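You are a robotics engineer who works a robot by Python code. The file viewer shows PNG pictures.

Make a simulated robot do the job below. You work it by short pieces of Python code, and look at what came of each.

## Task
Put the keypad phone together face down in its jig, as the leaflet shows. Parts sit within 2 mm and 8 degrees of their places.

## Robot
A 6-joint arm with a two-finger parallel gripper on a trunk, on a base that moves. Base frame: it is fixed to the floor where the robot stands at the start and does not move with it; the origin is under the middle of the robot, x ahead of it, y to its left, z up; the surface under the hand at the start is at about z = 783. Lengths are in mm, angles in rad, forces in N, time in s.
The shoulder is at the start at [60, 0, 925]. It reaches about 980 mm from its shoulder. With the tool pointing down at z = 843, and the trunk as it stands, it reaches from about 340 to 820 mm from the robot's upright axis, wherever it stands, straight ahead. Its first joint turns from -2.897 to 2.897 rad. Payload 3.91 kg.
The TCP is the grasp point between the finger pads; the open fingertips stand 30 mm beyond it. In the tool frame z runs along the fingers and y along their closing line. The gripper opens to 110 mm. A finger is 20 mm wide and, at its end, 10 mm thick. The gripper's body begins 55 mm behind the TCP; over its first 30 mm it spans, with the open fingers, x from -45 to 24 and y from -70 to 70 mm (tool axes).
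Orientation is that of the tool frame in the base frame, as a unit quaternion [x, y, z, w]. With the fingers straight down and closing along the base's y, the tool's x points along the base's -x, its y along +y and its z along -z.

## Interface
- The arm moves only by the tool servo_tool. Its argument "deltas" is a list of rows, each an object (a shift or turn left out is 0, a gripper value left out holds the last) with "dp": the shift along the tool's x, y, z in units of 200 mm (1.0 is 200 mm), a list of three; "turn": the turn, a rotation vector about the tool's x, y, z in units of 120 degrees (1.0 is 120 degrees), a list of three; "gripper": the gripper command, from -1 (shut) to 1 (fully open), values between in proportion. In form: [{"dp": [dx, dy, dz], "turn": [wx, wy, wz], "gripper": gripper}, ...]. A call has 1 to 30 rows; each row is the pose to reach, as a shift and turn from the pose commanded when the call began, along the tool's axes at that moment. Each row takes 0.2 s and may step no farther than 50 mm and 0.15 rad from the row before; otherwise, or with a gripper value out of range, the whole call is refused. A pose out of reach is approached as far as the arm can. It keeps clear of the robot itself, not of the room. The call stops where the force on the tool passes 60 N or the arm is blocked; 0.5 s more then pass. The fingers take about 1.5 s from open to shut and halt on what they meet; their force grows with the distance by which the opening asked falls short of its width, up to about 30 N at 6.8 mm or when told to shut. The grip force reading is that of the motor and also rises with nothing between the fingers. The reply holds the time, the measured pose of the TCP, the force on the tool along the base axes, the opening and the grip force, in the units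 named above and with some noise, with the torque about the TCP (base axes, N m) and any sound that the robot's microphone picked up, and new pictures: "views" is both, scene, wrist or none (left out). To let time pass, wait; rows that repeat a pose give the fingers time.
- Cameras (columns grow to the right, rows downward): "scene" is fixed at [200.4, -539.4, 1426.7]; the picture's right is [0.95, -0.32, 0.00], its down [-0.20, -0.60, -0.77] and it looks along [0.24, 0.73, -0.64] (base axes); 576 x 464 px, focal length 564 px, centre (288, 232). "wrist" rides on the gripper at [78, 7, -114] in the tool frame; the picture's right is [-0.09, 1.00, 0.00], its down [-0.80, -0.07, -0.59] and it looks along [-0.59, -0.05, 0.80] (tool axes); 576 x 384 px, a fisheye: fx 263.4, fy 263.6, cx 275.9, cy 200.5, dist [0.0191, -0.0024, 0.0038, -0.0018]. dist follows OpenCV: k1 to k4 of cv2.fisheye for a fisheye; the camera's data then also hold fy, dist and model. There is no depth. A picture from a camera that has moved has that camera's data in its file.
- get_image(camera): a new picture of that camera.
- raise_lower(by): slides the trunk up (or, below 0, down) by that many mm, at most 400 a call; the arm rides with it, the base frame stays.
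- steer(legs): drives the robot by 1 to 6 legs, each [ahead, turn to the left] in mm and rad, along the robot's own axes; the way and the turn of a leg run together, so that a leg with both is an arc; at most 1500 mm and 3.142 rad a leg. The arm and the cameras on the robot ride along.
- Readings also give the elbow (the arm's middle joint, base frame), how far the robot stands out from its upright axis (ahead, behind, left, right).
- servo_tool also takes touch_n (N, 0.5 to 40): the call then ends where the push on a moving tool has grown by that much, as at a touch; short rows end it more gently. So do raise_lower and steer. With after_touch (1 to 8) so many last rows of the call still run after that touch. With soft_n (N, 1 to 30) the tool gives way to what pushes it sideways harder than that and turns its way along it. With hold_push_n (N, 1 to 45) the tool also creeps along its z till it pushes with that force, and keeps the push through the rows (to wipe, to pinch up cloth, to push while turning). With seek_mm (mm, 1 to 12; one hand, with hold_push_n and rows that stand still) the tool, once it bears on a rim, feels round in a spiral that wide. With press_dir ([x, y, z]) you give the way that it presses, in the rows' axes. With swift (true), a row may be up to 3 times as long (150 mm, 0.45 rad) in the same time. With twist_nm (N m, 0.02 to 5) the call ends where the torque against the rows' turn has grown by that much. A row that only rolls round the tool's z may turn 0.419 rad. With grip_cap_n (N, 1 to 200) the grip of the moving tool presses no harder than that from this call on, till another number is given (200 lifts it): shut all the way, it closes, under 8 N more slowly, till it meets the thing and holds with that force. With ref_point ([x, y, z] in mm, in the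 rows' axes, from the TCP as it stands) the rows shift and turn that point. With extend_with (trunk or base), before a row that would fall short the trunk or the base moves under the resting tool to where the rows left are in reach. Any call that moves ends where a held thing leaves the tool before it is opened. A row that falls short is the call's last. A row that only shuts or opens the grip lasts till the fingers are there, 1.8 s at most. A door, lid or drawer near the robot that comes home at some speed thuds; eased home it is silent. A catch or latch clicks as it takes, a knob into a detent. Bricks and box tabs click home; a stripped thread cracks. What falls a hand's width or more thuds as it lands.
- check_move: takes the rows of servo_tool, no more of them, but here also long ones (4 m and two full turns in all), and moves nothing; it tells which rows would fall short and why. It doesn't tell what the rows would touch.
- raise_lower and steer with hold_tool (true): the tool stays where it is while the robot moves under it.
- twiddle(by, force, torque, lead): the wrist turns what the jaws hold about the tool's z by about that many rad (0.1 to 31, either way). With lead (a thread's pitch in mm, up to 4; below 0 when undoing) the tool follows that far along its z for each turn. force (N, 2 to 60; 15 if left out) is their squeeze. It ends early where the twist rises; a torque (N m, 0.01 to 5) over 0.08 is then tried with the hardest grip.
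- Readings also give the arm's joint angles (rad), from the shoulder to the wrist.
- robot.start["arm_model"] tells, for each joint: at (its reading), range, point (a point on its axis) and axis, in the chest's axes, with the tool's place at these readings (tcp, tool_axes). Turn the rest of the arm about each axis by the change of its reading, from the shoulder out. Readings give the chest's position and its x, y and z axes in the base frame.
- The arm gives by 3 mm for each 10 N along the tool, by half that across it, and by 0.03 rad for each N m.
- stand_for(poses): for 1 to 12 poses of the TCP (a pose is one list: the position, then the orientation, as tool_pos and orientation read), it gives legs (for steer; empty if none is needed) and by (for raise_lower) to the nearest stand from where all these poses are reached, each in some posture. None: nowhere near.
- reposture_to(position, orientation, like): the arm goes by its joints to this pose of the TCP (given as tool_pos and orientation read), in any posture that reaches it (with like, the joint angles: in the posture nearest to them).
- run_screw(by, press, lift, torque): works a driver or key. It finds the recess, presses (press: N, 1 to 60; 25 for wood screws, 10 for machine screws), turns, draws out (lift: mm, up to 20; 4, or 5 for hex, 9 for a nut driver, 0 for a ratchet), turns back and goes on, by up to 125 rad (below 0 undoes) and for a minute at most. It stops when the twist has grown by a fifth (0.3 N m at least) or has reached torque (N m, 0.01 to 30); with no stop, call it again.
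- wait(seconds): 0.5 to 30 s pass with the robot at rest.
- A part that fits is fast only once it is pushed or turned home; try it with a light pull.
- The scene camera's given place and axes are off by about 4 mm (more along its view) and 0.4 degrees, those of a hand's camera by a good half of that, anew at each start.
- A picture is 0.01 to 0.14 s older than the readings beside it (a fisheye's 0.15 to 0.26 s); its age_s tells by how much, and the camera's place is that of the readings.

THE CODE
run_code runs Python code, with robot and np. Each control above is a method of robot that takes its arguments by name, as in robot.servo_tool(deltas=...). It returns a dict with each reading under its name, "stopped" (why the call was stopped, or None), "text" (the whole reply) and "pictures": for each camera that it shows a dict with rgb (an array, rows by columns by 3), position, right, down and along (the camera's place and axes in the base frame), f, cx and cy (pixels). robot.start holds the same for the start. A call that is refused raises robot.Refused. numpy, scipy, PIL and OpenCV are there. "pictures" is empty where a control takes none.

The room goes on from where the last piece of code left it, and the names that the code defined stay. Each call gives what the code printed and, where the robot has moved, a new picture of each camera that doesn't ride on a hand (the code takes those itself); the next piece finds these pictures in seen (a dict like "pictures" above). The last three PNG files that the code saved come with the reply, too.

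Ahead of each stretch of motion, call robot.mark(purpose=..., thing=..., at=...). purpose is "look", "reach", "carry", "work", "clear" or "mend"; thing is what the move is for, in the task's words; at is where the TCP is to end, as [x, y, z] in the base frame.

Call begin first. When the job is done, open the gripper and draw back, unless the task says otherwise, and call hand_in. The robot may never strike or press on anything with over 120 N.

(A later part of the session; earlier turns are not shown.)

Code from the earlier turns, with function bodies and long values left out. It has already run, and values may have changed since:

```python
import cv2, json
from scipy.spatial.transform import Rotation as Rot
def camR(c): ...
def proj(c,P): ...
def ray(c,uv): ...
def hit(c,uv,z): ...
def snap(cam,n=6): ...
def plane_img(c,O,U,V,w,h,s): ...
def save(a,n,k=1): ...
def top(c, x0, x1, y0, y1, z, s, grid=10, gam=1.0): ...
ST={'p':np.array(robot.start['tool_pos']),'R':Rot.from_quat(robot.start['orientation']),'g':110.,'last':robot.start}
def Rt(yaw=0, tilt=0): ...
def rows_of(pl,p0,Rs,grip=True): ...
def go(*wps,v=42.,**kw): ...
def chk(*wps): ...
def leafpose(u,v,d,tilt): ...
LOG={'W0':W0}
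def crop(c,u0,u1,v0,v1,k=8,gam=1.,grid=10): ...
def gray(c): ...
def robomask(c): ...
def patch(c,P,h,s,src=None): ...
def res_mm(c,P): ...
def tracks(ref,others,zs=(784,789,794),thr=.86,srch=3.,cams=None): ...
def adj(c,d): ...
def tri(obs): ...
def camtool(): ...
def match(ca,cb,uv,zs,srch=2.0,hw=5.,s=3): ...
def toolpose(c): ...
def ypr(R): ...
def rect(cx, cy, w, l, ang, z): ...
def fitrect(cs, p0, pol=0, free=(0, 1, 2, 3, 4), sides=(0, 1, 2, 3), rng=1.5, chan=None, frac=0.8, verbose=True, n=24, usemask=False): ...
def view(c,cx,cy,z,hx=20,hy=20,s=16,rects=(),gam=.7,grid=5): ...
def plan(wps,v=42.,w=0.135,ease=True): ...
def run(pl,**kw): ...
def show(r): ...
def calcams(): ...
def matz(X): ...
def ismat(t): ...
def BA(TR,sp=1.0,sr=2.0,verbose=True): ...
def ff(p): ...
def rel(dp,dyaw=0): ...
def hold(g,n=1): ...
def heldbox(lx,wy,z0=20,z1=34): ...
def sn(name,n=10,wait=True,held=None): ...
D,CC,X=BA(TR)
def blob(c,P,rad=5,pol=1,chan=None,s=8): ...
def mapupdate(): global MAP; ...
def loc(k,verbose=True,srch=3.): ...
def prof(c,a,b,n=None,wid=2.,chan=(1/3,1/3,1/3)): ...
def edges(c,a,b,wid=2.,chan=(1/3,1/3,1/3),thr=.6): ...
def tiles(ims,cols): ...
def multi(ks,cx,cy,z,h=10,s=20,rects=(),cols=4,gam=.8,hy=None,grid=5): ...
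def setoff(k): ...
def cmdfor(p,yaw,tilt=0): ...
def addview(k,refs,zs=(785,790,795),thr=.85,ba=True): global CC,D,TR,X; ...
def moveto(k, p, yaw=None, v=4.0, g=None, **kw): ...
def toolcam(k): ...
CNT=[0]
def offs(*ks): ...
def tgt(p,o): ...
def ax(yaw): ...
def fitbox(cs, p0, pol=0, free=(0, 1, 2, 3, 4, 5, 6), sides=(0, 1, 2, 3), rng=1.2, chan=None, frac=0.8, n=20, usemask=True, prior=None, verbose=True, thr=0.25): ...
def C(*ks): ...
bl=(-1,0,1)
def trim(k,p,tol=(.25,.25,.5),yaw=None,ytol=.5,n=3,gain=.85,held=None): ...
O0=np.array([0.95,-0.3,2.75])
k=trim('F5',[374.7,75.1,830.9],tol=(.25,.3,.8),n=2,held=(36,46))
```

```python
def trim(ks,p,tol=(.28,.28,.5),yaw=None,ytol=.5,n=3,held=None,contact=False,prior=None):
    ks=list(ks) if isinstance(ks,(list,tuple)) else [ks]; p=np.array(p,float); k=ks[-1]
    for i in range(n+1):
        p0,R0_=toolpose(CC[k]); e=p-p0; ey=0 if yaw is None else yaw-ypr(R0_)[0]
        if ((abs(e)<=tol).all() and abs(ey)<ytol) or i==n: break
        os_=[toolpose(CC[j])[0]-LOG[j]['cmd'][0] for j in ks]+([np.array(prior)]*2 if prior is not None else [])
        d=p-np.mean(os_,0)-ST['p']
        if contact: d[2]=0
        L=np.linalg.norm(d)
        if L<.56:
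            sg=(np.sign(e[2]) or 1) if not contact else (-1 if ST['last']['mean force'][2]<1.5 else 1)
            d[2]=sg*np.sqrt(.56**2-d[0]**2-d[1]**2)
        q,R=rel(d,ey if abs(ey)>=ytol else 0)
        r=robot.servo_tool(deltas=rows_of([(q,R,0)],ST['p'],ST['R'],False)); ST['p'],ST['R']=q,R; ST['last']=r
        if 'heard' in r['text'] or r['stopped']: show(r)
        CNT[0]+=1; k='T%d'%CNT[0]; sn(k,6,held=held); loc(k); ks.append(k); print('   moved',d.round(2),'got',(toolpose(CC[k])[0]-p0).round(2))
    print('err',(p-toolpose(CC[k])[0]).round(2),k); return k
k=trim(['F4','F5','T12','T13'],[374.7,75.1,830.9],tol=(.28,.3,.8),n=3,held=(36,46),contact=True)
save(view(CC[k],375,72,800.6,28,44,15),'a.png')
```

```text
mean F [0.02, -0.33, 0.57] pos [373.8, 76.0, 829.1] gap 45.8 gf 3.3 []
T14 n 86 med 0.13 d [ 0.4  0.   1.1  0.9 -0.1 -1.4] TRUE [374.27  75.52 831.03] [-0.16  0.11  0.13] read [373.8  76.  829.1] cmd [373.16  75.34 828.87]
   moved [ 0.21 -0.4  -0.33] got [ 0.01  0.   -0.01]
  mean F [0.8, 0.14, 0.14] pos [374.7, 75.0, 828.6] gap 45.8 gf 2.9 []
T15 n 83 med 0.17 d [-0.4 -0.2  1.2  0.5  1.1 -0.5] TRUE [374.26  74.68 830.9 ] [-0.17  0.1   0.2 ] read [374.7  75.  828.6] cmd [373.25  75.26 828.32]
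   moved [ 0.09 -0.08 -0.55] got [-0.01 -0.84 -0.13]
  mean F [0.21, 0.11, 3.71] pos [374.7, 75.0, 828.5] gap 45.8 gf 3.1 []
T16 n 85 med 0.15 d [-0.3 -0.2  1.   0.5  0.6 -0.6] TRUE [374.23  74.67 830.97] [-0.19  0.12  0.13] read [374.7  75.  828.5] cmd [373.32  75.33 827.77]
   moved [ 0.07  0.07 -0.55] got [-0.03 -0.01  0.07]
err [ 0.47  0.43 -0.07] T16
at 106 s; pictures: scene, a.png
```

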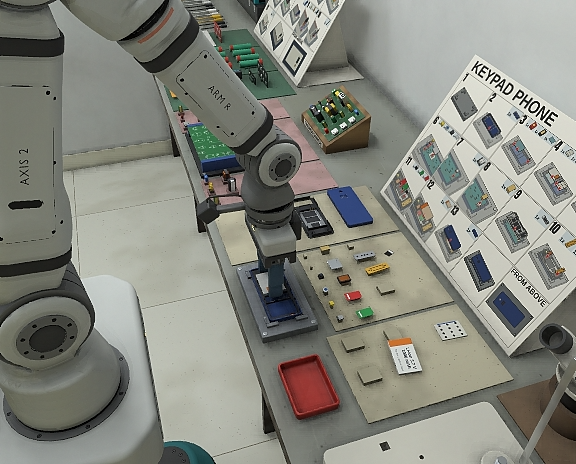

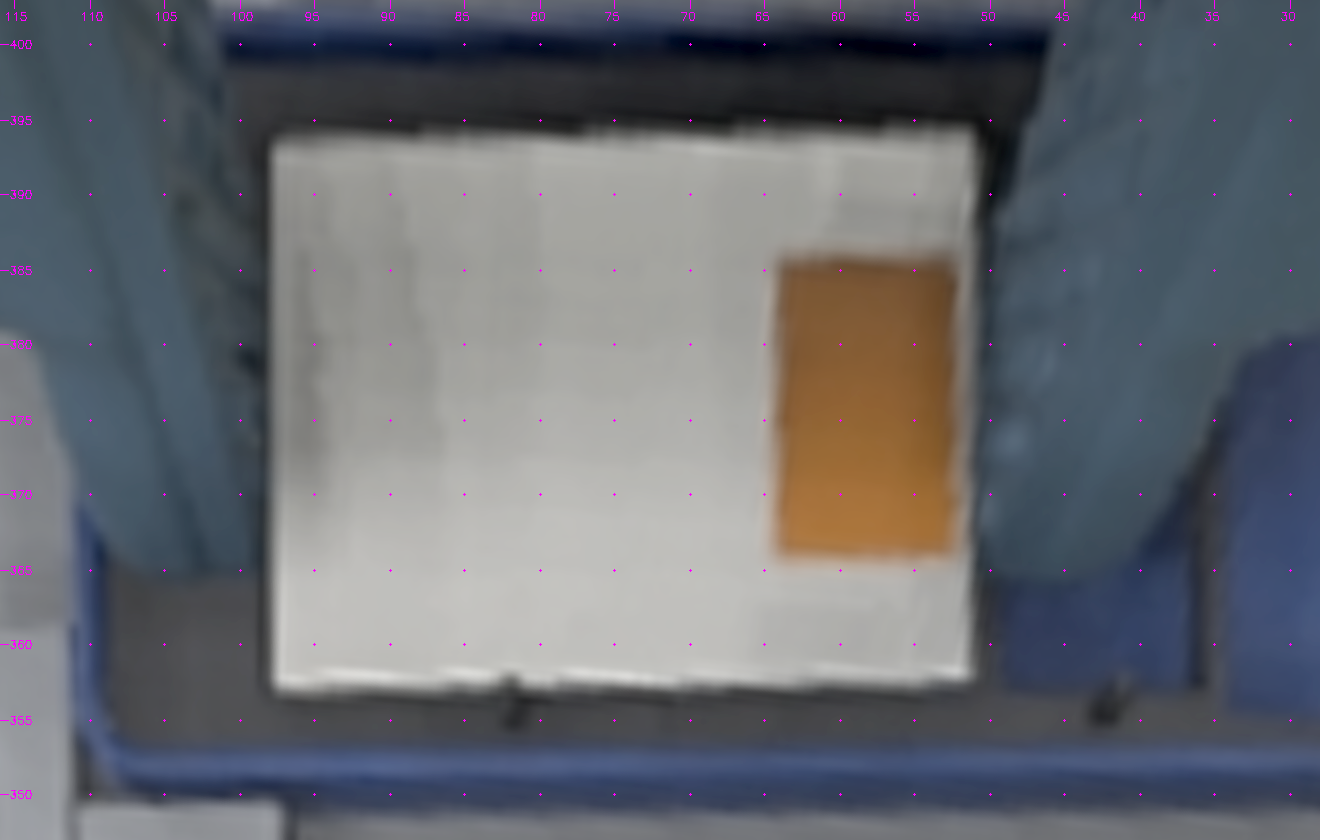

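```python
def tip(k,off=(0,0,30)):
    p,R=toolpose(CC[k]); return p+R.apply(off)
def lean(dx,dy,dz=0):
    q=ST['p']+[0,0,dz]; R=Rot.from_rotvec([dy/30,-dx/30,0])*ST['R']
    r=robot.servo_tool(deltas=rows_of([(q,R,0)],ST['p'],ST['R'],False)); ST['p'],ST['R']=q,R; ST['last']=r; show(r)
print(tip('T16'))
lean(0.45,0.35,1.0)
c=sn('F6',6,held=(36,46)); loc('F6'); print(tip('F6'))
save(view(CC['F6'],375,72,800.6,28,44,15),'a.png')
```

```text
[374.17048719  74.7403086  800.96824297]
t 106.2 pos [373.8, 75.8, 830.6] ypr [-0.23, -0.92, 0.35] cmd [373.3  75.3 828.8] F [1.7, 0.2, 1.5] T [-0.03, 0.0, 0.04] gap 45.9 gf 3.5
  mean F [-0.15, -0.57, 2.08] pos [373.7, 75.8, 830.5] gap 45.9 gf 3.0 []
F6 n 83 med 0.15 d [ 0.  -0.2  1.3  0.9  1.7 -0.1] TRUE [373.81  75.37 831.04] [-0.21 -0.94  0.48] read [373.7  75.8 830.5] cmd [373.32  75.33 828.77]
[374.30123024  75.61861788 801.04013364]
at 107 s; pictures: scene, a.png
```

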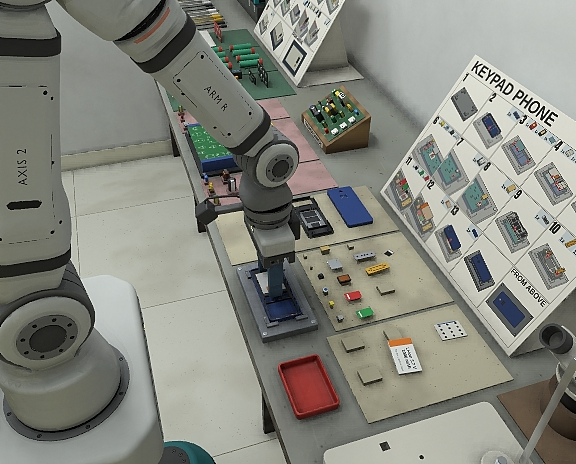

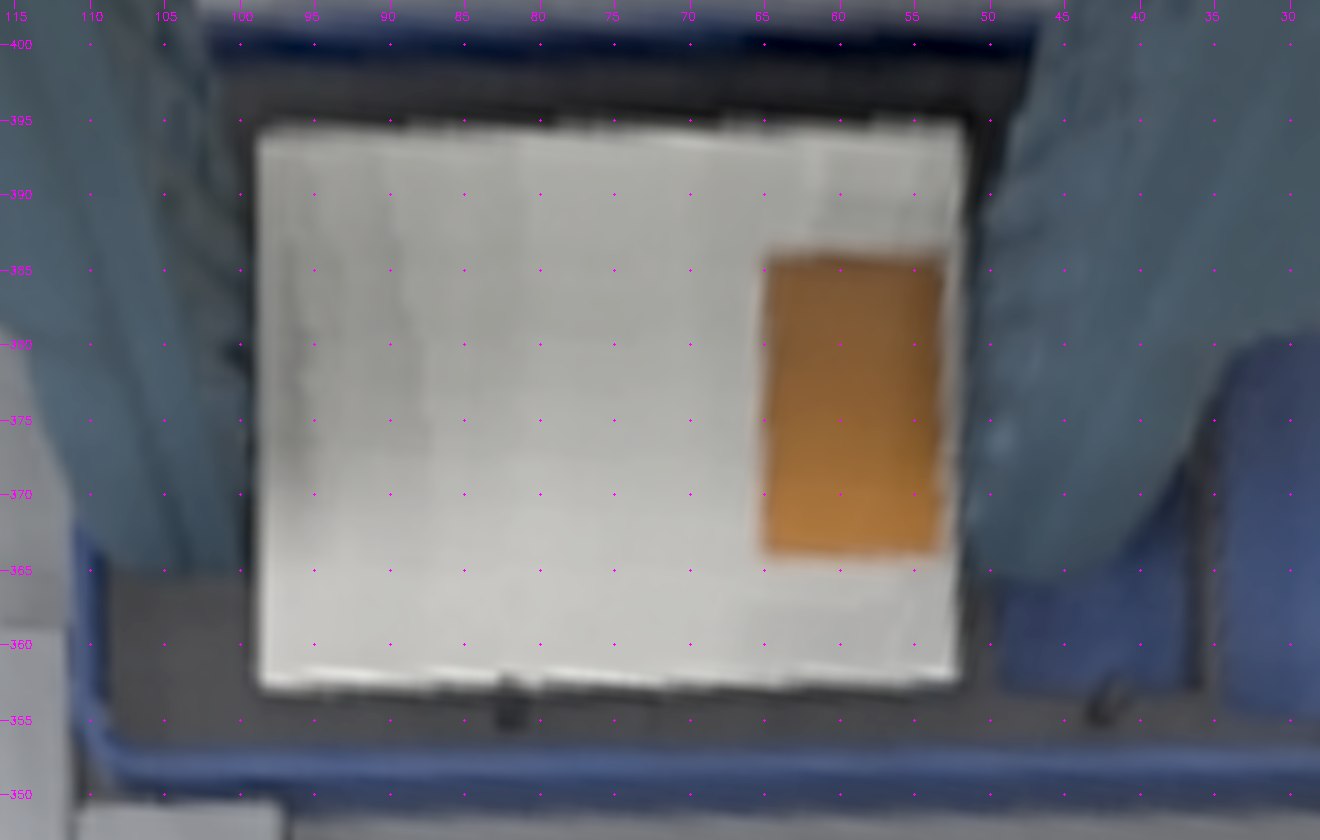

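```python
o=offs('F4','F5','T12','T13','T15','F6'); print(o)
q=tgt([374.75,75.05,0],o); q[2]=828.5
go((q,Rt(-0.35)))
c=sn('F7',6,held=(36,46)); loc('F7'); print(tip('F7'))
```

```text
[ 1.27554687 -0.25255902  2.15304835]
t 107.1 pos [374.3, 76.0, 830.3] ypr [-0.23, 0.0, 0.0] cmd [373.5  75.3 828.5] F [-0.2, 0.4, 2.4] T [-0.07, 0.04, -0.02] gap 45.8 gf 3.5
  mean F [-0.91, 0.02, 2.69] pos [374.5, 76.2, 828.2] gap 45.8 gf 3.2 []
F7 n 85 med 0.16 d [ 0.5 -0.2 -0.2  0.7  0.1  0.3] TRUE [374.48  75.55 830.7 ] [-0.2  -0.04  0.16] read [374.5  76.2 828.2] cmd [373.47  75.3  828.5 ]
[374.49760161  75.63595706 800.69848534]
at 108 s; pictures: scene
```

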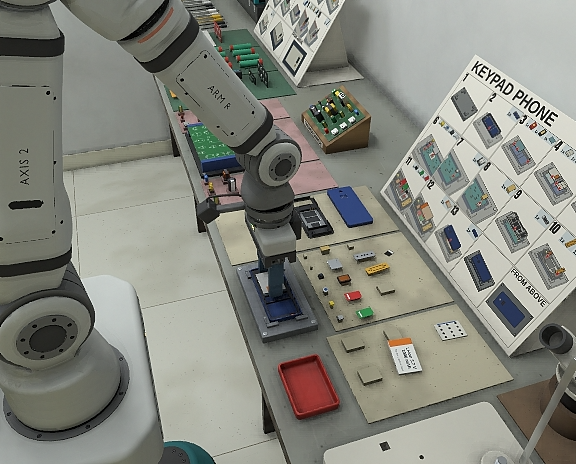

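```python
robot.mark(purpose='clear',thing='display',at=[374.5,75,829])
run(hold(49.5))
c=sn('F8'); loc('F8')
save(np.vstack([view(CC[k],375,72,800.6,28,44,15) for k in('F7','F8')]),'a.png')
```

```text
t 108.4 pos [374.2, 74.8, 829.9] ypr [-0.23, 0.11, -0.0] cmd [373.5  75.3 828.5] F [0.7, -3.9, 1.4] T [-0.05, 0.02, 0.04] gap 49.0 gf 0.0
   > mean force: [-0.49, -2.63, 1.58]
  mean F [-0.09, -4.4, 0.75] pos [374.2, 74.8, 829.9] gap 48.9 gf 0.1 []
F8 n 86 med 0.16 d [-0.3  0.1  1.5 -0.3  0.6 -0.1] TRUE [374.63  74.44 830.95] [-0.15  0.06 -0.01] read [374.2  74.8 829.9] cmd [373.47  75.3  828.5 ]
at 109 s; pictures: scene, a.png
```

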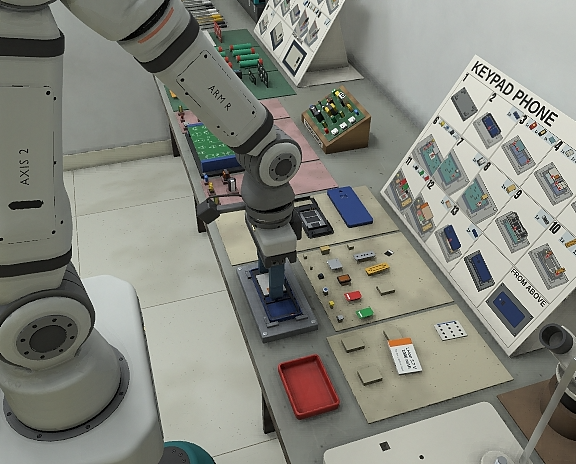

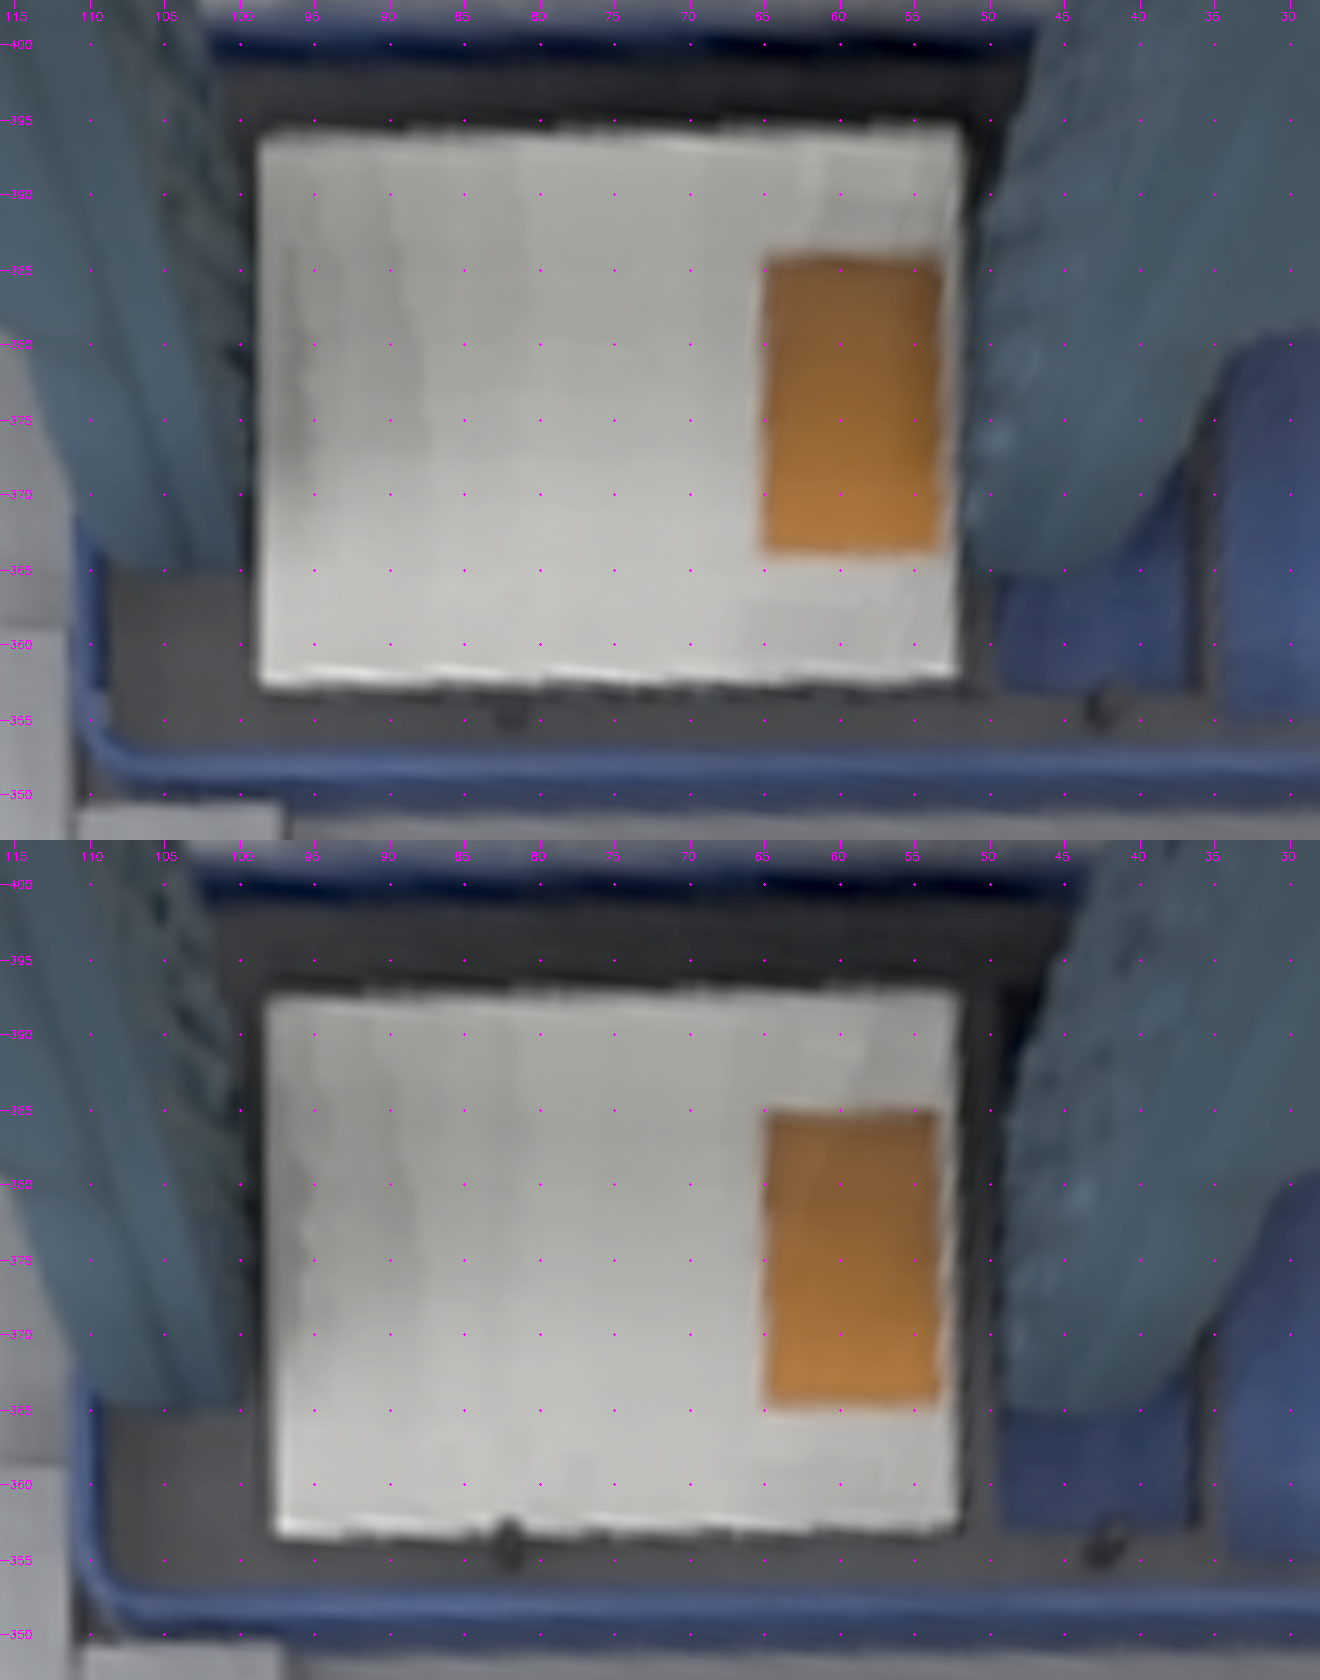

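```python
robot.mark(purpose='reach',thing='navigation key strip',at=[546,95,821])
o=np.array([0.6,-0.2,2.7])
go((ST['p']+[0,-1.5,0.5],None,49.5),(ST['p']+[0,-1.8,6],None,49.5,6),(ST['p']+[10,-1,22],None,23,18),([520,92,850],Rt(0),23),(tgt([546,95,834],o),Rt(0),23,16),grip_cap_n=200)
c=sn('G1'); loc('G1')
save(c['rgb'][::-1,::-1],'a.png',2)
save(multi(['G1','B6','C1','C6'],546,95,794.5,h=24,s=15,cols=4,hy=13,grid=5),'b.png')
```

```text
t 111.6 pos [547.4, 95.3, 831.0] ypr [-0.23, 0.11, -0.0] cmd [545.4  95.2 831.3] F [-1.2, 0.9, -0.1] T [0.0, 0.0, 0.05] gap 22.6 gf 0.0
  mean F [0.09, 0.29, -0.08] pos [547.1, 94.8, 831.1] gap 22.6 gf 0.0 []
G1 n 135 med 0.23 d [-0.4 -0.7 -0.8  1.5  0.3 -2.1] TRUE [546.66  95.54 833.15] [-0.13 -0.03  0.03] read [547.1  94.8 831.1] cmd [545.4  95.2 831.3]
at 112 s; pictures: scene, a.png, b.png
```

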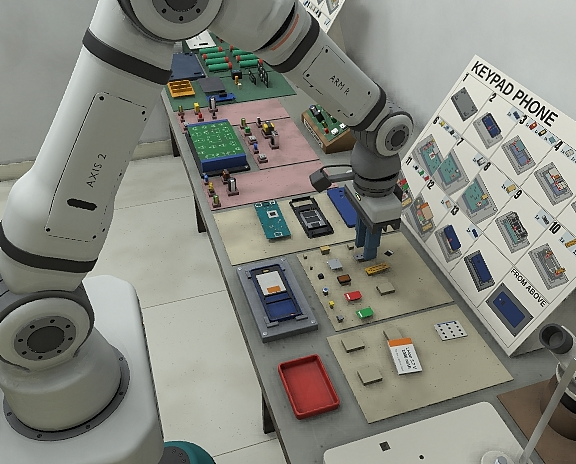

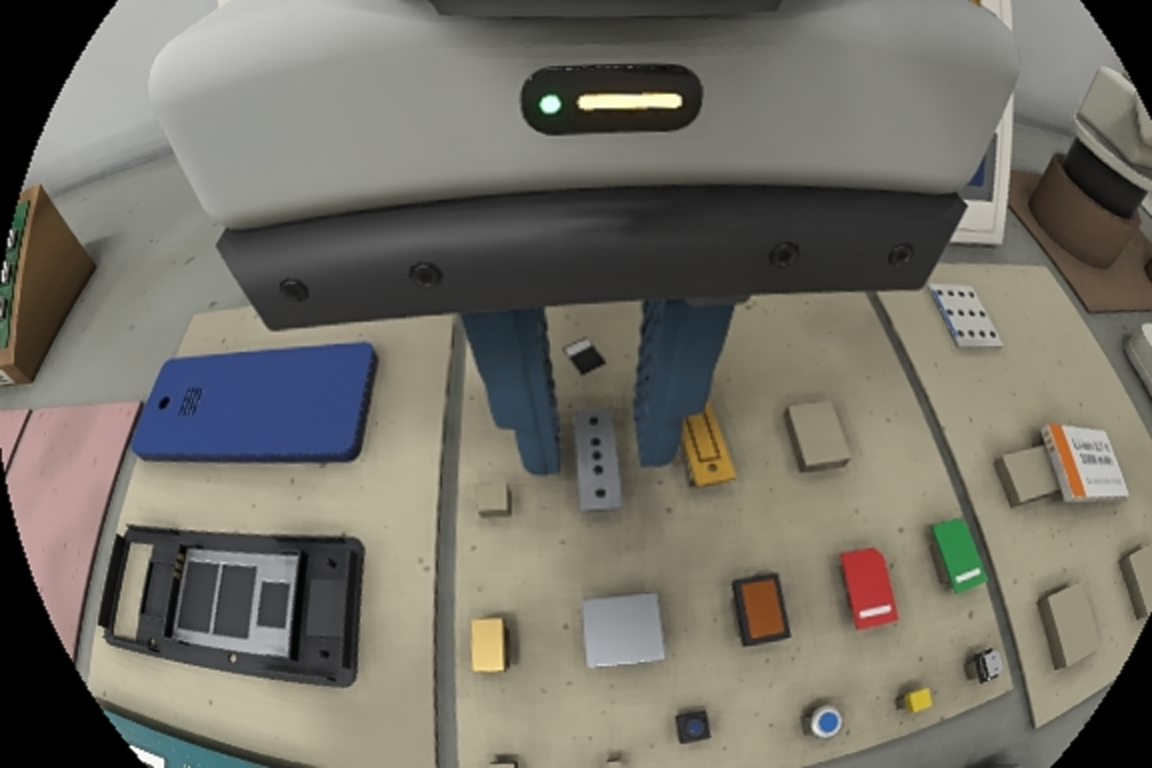

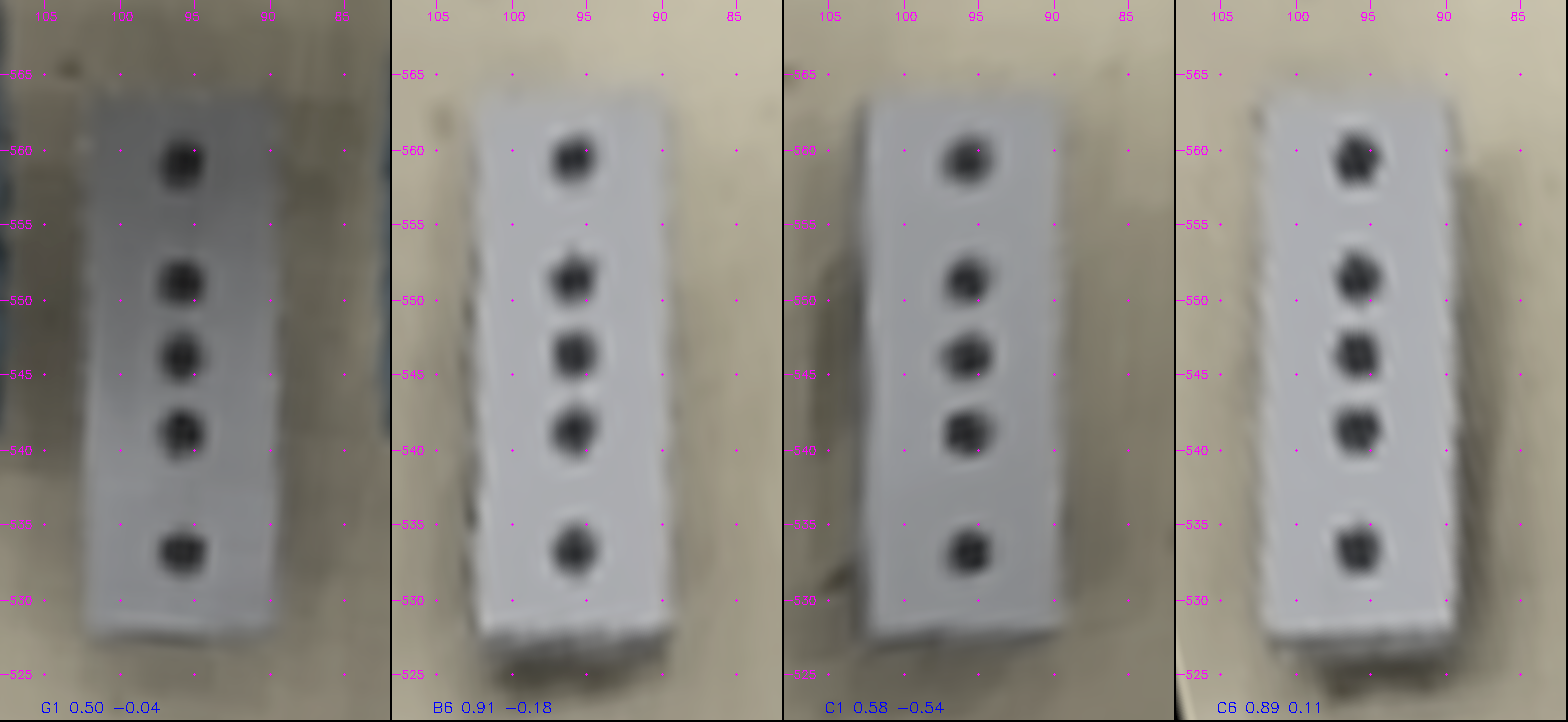

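```python
def triblob(ks,P,rad=2.6,pol=-1,chan=None):
    obs=[(CC[k],proj(CC[k],blob(CC[k],P,rad,pol,chan))) for k in ks]; return tri(obs)
d=[triblob(['G1','B6','C1','C6'],[x,95.9,794.5]) for x in(533.2,546.2,559.3)]; print(np.round(d,2))
o=(offs('G1')*2+np.array([0.8,0,2.4]))/3
go((tgt([546.1,95.9,822.9],o),Rt(0.1),None,5))
c=sn('G2'); loc('G2')
k=trim(['G1','G2'],[546.1,95.9,822.9],tol=(1.5,1.0,.6),n=2)
```

```text
Traceback (most recent call last):
  File "code69", line 4, in <module>
    d=[triblob(['G1','B6','C1','C6'],[x,95.9,794.5]) for x in(533.2,546.2,559.3)]; print(np.round(d,2))
       ~~~~~~~^^^^^^^^^^^^^^^^^^^^^^^^^^^^^^^^^^^^^^
  File "code69", line 3, in triblob
    obs=[(CC[k],proj(CC[k],blob(CC[k],P,rad,pol,chan))) for k in ks]; return tri(obs)
                           ~~~~^^^^^^^^^^^^^^^^^^^^^^
  File "code23", line 7, in blob
    v=v*pol; rr=np.hypot(Xg,Yg); bg=np.median(v[(rr>rad*.85)&(rr<rad)]); hi=np.percentile(v[rr<rad*.6],85)
                                              ~^^^^^^^^^^^^^^^^^^^^^^^
IndexError: boolean index did not match indexed array along axis 0; size of axis is 41 but size of corresponding boolean axis is 43
at 112 s; pictures: none, as the robot has not moved
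```

```python
def blob(c,P,rad=5,pol=1,chan=None,s=8):
    h=int(rad*s); a=np.arange(-h,h+1)/s; Xg,Yg=np.meshgrid(a,a,indexing='ij'); P=np.array(P,float)
    img=(c['rgb'].mean(2) if chan is None else c['rgb']@np.array(chan,float)).astype(np.float32)
    for it in range(4):
        uv=proj(c,np.stack([P[0]+Xg,P[1]+Yg,0*Xg+P[2]],-1)).astype(np.float32); v=cv2.remap(img,uv[...,0],uv[...,1],cv2.INTER_CUBIC)*pol
        rr=np.hypot(Xg,Yg); bg=np.median(v[(rr>rad*.85)&(rr<rad)]); hi=np.percentile(v[rr<rad*.6],85)
        w=np.clip((v-bg)/(hi-bg)*1.6-.3,0,1)*(rr<rad); P[:2]+=[(w*Xg).sum()/w.sum(),(w*Yg).sum()/w.sum()]
    return P
d=[triblob(['G1','B6','C1','C6'],[x,95.9,794.5]) for x in(533.2,546.2,559.3)]; print(np.round(d,2))
o=(offs('G1')*2+np.array([0.8,0,2.4]))/3
go((tgt([546.1,95.9,822.9],o),Rt(0.1),None,5))
c=sn('G2'); loc('G2')
k=trim(['G1','G2'],[546.1,95.9,822.9],tol=(1.5,1.0,.6),n=2)
```

```text
[[532.96  95.83 794.89]
 [546.01  95.88 794.82]
 [558.95  95.89 794.85]]
t 112.9 pos [545.5, 94.7, 821.2] ypr [-0.23, 0.11, -0.0] cmd [545.   95.7 820.9] F [0.1, 0.3, 0.0] T [0.01, 0.01, -0.02] gap 22.6 gf 0.1
  mean F [0.21, 0.22, -0.13] pos [545.4, 94.6, 821.4] gap 22.6 gf 0.0 []
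G2 n 120 med 0.26 d [ 0.8 -1.2 -0.6 -1.1  0.1 -1. ] TRUE [545.46  95.64 823.03] [-0.12 -0.02  0.03] read [545.4  94.6 821.4] cmd [544.99  95.68 820.87]
err [ 0.64  0.26 -0.13] G2
at 113 s; pictures: scene
```

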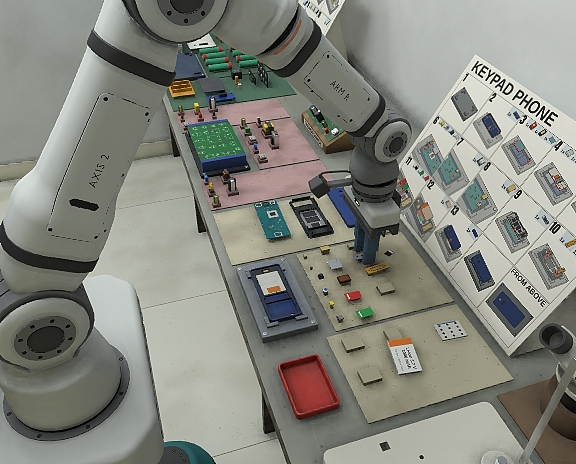

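```python
r=run(hold(0),grip_cap_n=5)
c=sn('G3'); pE,RE=loc('G3')
if 11<ST['last']['finger_gap']<14:
    robot.mark(purpose='carry',thing='navigation key strip',at=[374.9,42.8,828])
    O0=np.array([1.1,-0.5,2.5])
    go((ST['p']+[0,0,16],None,None,16),([400,50,846],Rt(0.1)),(tgt([374.4,42.8,838],O0),Rt(0.1),None,14))
    c=sn('G4',held=(36,13)); loc('G4')
    for k in('G3','G4'): print(k,[blob(toolcam(k),[0,y-.5,794.85-pE[2]],2.5,-1)[:2].round(2).tolist() for y in(13,0,-13)])
    for k in('B6','C6','E4','F8','G4'):
        print(k,'y',edges(CC[k],[359,32,800.6],[359,54,800.6],1.5,thr=.6),'x',edges(CC[k],[352,46,800.6],[360,46,800.6],2,bl,thr=.6))
    save(view(CC['G4'],375,42,800.6,28,30,18),'a.png')
```

```text
t 114.8 pos [545.9, 94.7, 821.6] ypr [0.34, 0.11, 0.0] cmd [545.   95.7 820.9] F [-0.2, 0.4, 0.4] T [0.02, 0.01, 0.0] gap 12.6 gf 6.3
   > mean force: [-0.09, 0.05, -0.03]
  mean F [0.12, 0.17, 0.3] pos [545.9, 94.7, 821.6] gap 12.5 gf 7.0 []
G3 n 97 med 0.28 d [ 0.5  0.2  0.4 -0.6 -0.9 -1.8] TRUE [545.9  95.7 823.2] [0.4  0.04 0.04] read [545.9  94.7 821.6] cmd [544.99  95.68 820.87]
t 117.4 pos [374.9, 44.0, 834.0] ypr [0.34, 0.11, 0.0] cmd [373.3  43.3 835.5] F [0.0, 0.1, -0.8] T [0.01, -0.03, 0.01] gap 12.5 gf 6.8
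  mean F [0.32, -0.1, -0.07] pos [375.1, 44.0, 834.3] gap 12.5 gf 6.5 []
G4 n 55 med 0.15 d [ 0.5 -0.3 -0.2  3.2  1.2  0.8] TRUE [375.5   43.5  836.49] [0.33 0.17 0.07] read [375.1  44.  834.3] cmd [373.3  43.3 835.5]
G3 [[-0.11, 12.64], [0.02, -0.37], [-0.21, -13.28]]
G4 [[-0.11, 12.64], [-0.03, -0.28], [-0.14, -13.22]]
B6 y [(35.7, -1.4), (37.3, 1.4), (49.2, 1.1), (51.7, -2.3), (52.9, 1.8)] x [(357.7, 0.8)]
C6 y [(33.7, -1.0), (34.5, 0.7), (35.5, -3.1), (36.8, 2.5), (49.5, 1.1), (51.3, -2.7), (52.5, 1.4)] x [(352.2, -0.7), (357.6, 1.3)]
E4 y [(35.6, -1.8), (36.9, 2.0), (51.4, -0.7)] x [(352.9, -1.9), (356.8, 1.3)]
F8 y [(35.8, -2.2), (36.9, 1.8), (49.4, 1.0), (51.1, -1.6), (52.2, 9.6)] x [(353.2, -2.6), (356.9, 1.6)]
G4 y [(35.3, -0.7), (36.4, 1.8), (49.1, 0.9), (50.4, -0.9), (52.1, 9.5)] x [(353.0, -2.5), (357.0, 0.9), (359.4, -0.7)]
at 118 s; pictures: scene, a.png
```

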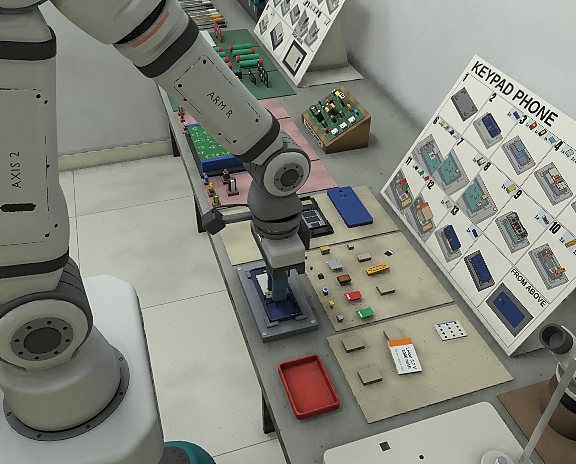

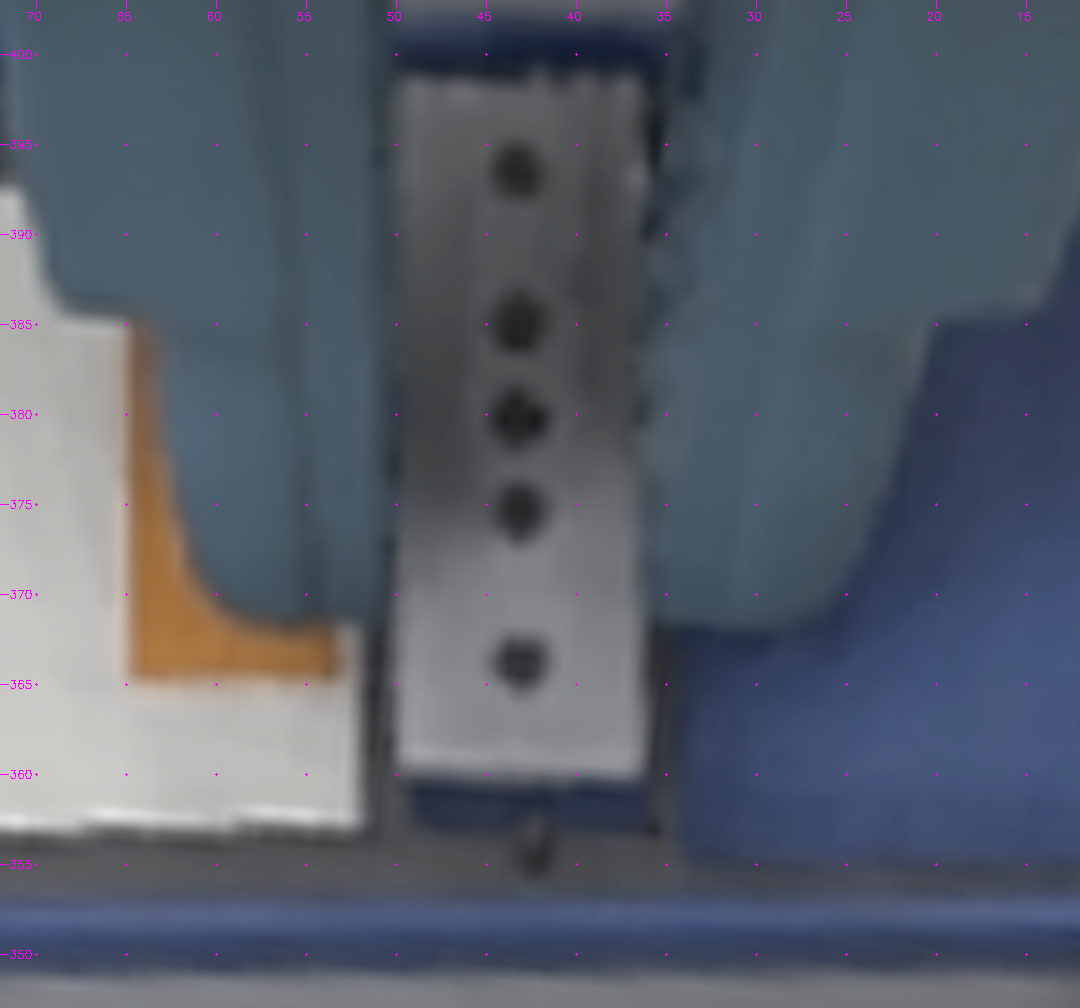

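```python
def trim(ks,p,tol=(.35,.35,.6),yaw=None,ytol=.6,n=3,held=None,prior=None,npri=2):
    ks=list(ks) if isinstance(ks,(list,tuple)) else [ks]; p=np.array(p,float); k=ks[-1]; tol=np.array(tol)
    for i in range(n+1):
        p0,R0_=toolpose(CC[k]); e=p-p0; ey=0 if yaw is None else yaw-ypr(R0_)[0]
        bad=abs(e)>tol
        if (not bad.any() and abs(ey)<ytol) or i==n: break
        os_=[toolpose(CC[j])[0]-LOG[j]['cmd'][0] for j in ks]+([np.array(prior)]*npri if prior is not None else [])
        d=p-np.mean(os_,0)-ST['p']
        if bad[:2].any():
            L=np.linalg.norm(d[:2])
            if L<.56:
                u=e[:2]/np.linalg.norm(e[:2]); b=d[:2]@u; d[:2]+=u*(-b+np.sqrt(b*b+.56**2-L*L))
        else: d[:2]=0
        if not bad[2]: d[2]=0
        elif abs(d[2])<.56 or d[2]*e[2]<0: d[2]=.56*np.sign(e[2])
        q,R=rel(d,ey if abs(ey)>=ytol else 0)
        r=robot.servo_tool(deltas=rows_of([(q,R,0)],ST['p'],ST['R'],False)); ST['p'],ST['R']=q,R; ST['last']=r
        if 'heard' in r['text'] or r['stopped']: show(r)
        CNT[0]+=1; k='T%d'%CNT[0]; sn(k,6,held=held); loc(k); ks.append(k); print('   moved',d.round(2),'got',(toolpose(CC[k])[0]-p0).round(2))
    print('err',(p-toolpose(CC[k])[0]).round(2),k); return k
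O0=np.array([1.5,-0.15,2.2])
go((tgt([374.9,42.6,833.2],O0),Rt(-0.1),None,3))
c=sn('G5',held=(36,13)); loc('G5')
k=trim(['G4','G5'],[374.9,42.6,833.2],tol=(.35,.35,2),n=3,held=(36,13),prior=O0)
print(edges(CC[k],[359,32,800.6],[359,54,800.6],1,thr=.6),edges(CC[k],[352,25,800.6],[360,25,800.6],4,bl,thr=.6))
```

```text
t 118.5 pos [375.0, 41.3, 830.1] ypr [-0.23, 0.0, 0.11] cmd [373.4  42.8 831. ] F [-0.2, 0.3, 0.6] T [0.01, 0.01, -0.02] gap 12.5 gf 6.2
  mean F [-0.03, -0.23, 0.09] pos [374.9, 41.4, 830.2] gap 12.5 gf 6.5 []
G5 n 53 med 0.15 d [-0.1 -0.2 -0.1  1.8 -2.9 -0.3] TRUE [375.16  42.29 832.41] [-0.21  0.12  0.  ] read [374.9  41.4 830.2] cmd [373.4   42.75 831.  ]
err [-0.26  0.31  0.79] G5
[(33.9, -0.6), (35.4, 5.2), (44.5, 0.7), (46.7, 0.6), (48.7, -8.4), (49.6, 3.3), (52.4, 11.8)] [(353.0, -2.5), (355.1, 1.8)]
at 119 s; pictures: scene
```

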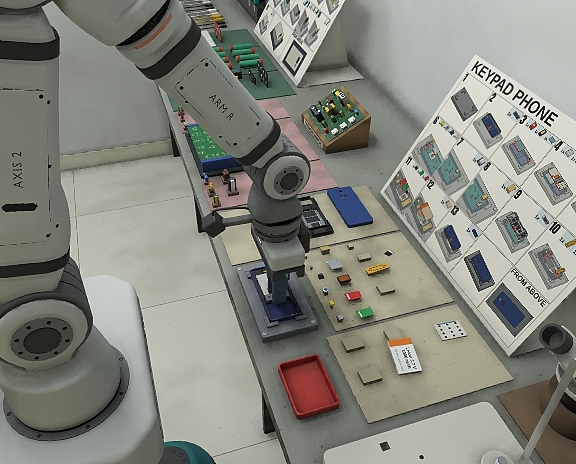

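```python
r=go((ST['p']+[0,0,-4.5],None,None,.6),touch_n=3)
c=sn('G6',held=(36,13)); loc('G6')
print([blob(toolcam('G6'),[0,y-.5,794.85-pE[2]],2.5,-1)[:2].round(2).tolist() for y in(13,0,-13)])
save(view(CC['G6'],375,42,800.6,28,30,18),'a.png')
```

```text
t 120.8 pos [374.7, 41.9, 829.2] ypr [-0.23, 0.0, 0.11] cmd [373.4  42.8 829.2] F [0.1, 0.5, 1.1] T [0.01, -0.03, 0.0] gap 12.5 gf 6.4
   > stopped in row 6: the force on the tool changed by as much as was asked; the commanded pose now lies on the row's line, as far along as the tool got
  mean F [0.28, 0.01, 0.46] pos [374.7, 41.9, 829.2] gap 12.5 gf 6.2 []
G6 n 55 med 0.17 d [ 0.4  0.5  0.7  1.8 -1.8  0.7] TRUE [374.66  42.47 830.97] [-0.21  0.08  0.04] read [374.7  41.9 829.2] cmd [373.4   42.75 829.2 ]
[[-0.12, 12.71], [-0.04, -0.37], [-0.2, -13.19]]
at 121 s; pictures: scene, a.png
```

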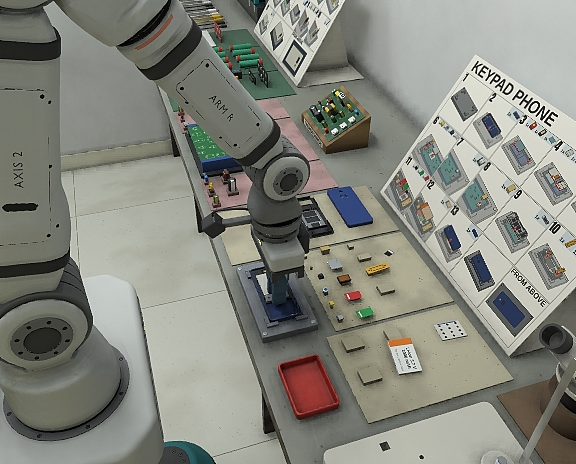

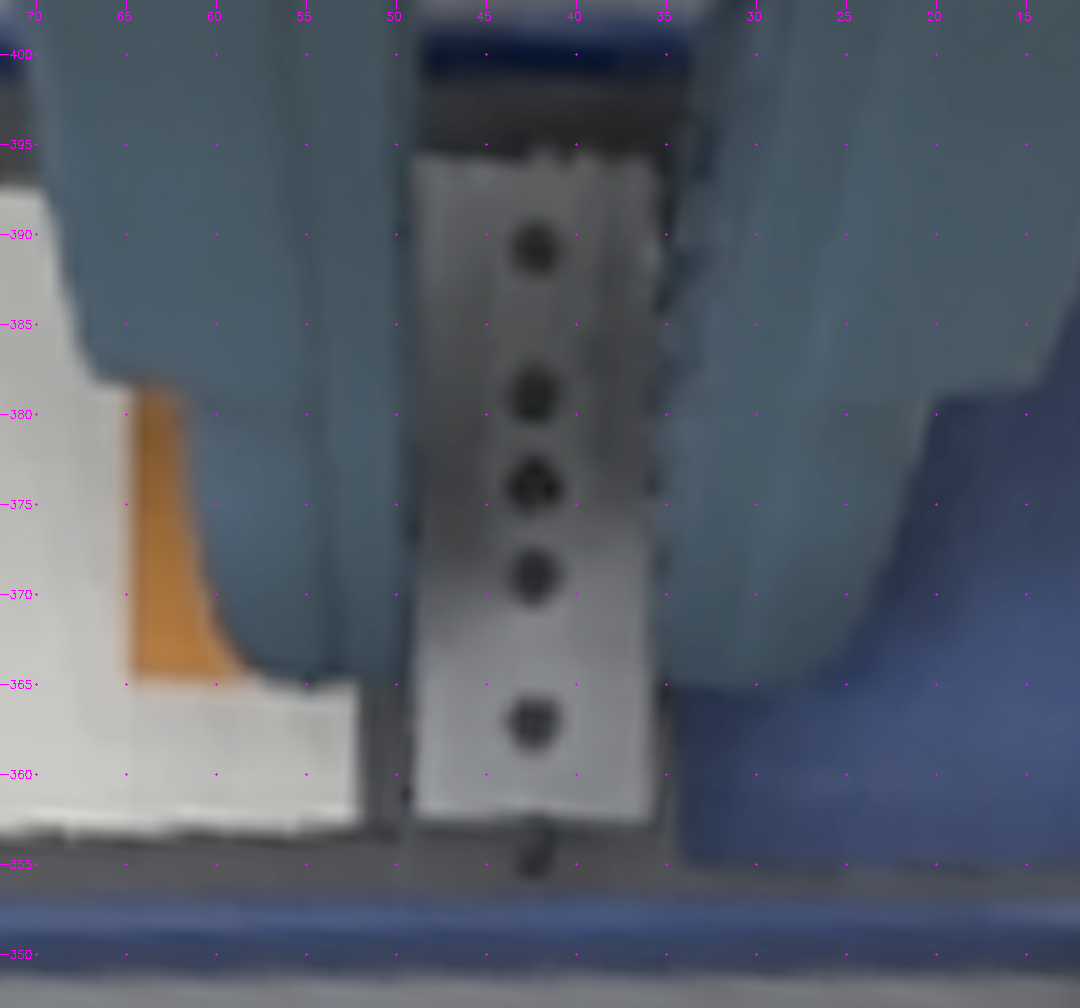

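```python
robot.mark(purpose='clear',thing='navigation key strip',at=[374.7,42.5,829])
run(hold(19))
c=sn('G7'); loc('G7')
save(view(CC['G7'],375,42,800.6,28,30,14),'a.png')
dd=[blob(CC['G7'],[x,42.5,800.6],2.5,-1)[:2].round(2).tolist() for x in(362,375,388)]; print(dd)
if abs(dd[1][0]-375)<.7:
    robot.mark(purpose='reach',thing='keypad',at=[602,-91,814])
    o=np.array([1.0,0,2.4])
    go((ST['p']+[0,0,16],None,19,16),([570,-72,850],Rt(-3),41),(tgt([602,-91,830],o),Rt(-3),41,18),grip_cap_n=200)
    c=sn('H1'); loc('H1')
    save(c['rgb'][::-1,::-1],'b.png',2)
    save(multi(['H1','E1','F1','G1'],602,-91,787.5,h=25,s=10,cols=4,hy=20,grid=5),'c.png')
```

```text
t 121.9 pos [374.7, 41.8, 829.2] ypr [-0.23, 0.0, 0.11] cmd [373.4  42.8 829.2] F [-0.3, -0.5, -0.9] T [0.0, 0.01, -0.01] gap 18.5 gf 0.1
   > mean force: [-0.05, -0.43, 0.4]
  mean F [0.09, -0.42, 0.6] pos [374.7, 41.8, 829.2] gap 18.5 gf 0.3 []
G7 n 54 med 0.16 d [ 0.4  0.5  0.8  1.8 -1.7  0.7] TRUE [374.7   42.46 830.89] [-0.21  0.08  0.04] read [374.7  41.8 829.2] cmd [373.4   42.75 829.2 ]
[[361.7, 42.53], [374.69, 42.48], [387.44, 42.49]]
t 125.1 pos [601.5, -90.4, 826.0] ypr [-2.86, -0.23, 0.01] cmd [601.  -91.  827.6] F [-1.1, 0.3, 0.7] T [0.0, 0.0, 0.01] gap 41.4 gf 0.1
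  mean F [0.28, -0.41, -0.04] pos [601.5, -90.3, 826.0] gap 41.4 gf 0.0 []
H1 n 40 med 0.27 d [ 2.5 -0.2  1.  -0.3  0.8 -0.5] TRUE [601.32 -90.3  828.61] [-2.83 -0.2   0.09] read [601.5 -90.3 826. ] cmd [601.  -91.  827.6]
at 126 s; pictures: scene, a.png, b.png, c.png
```

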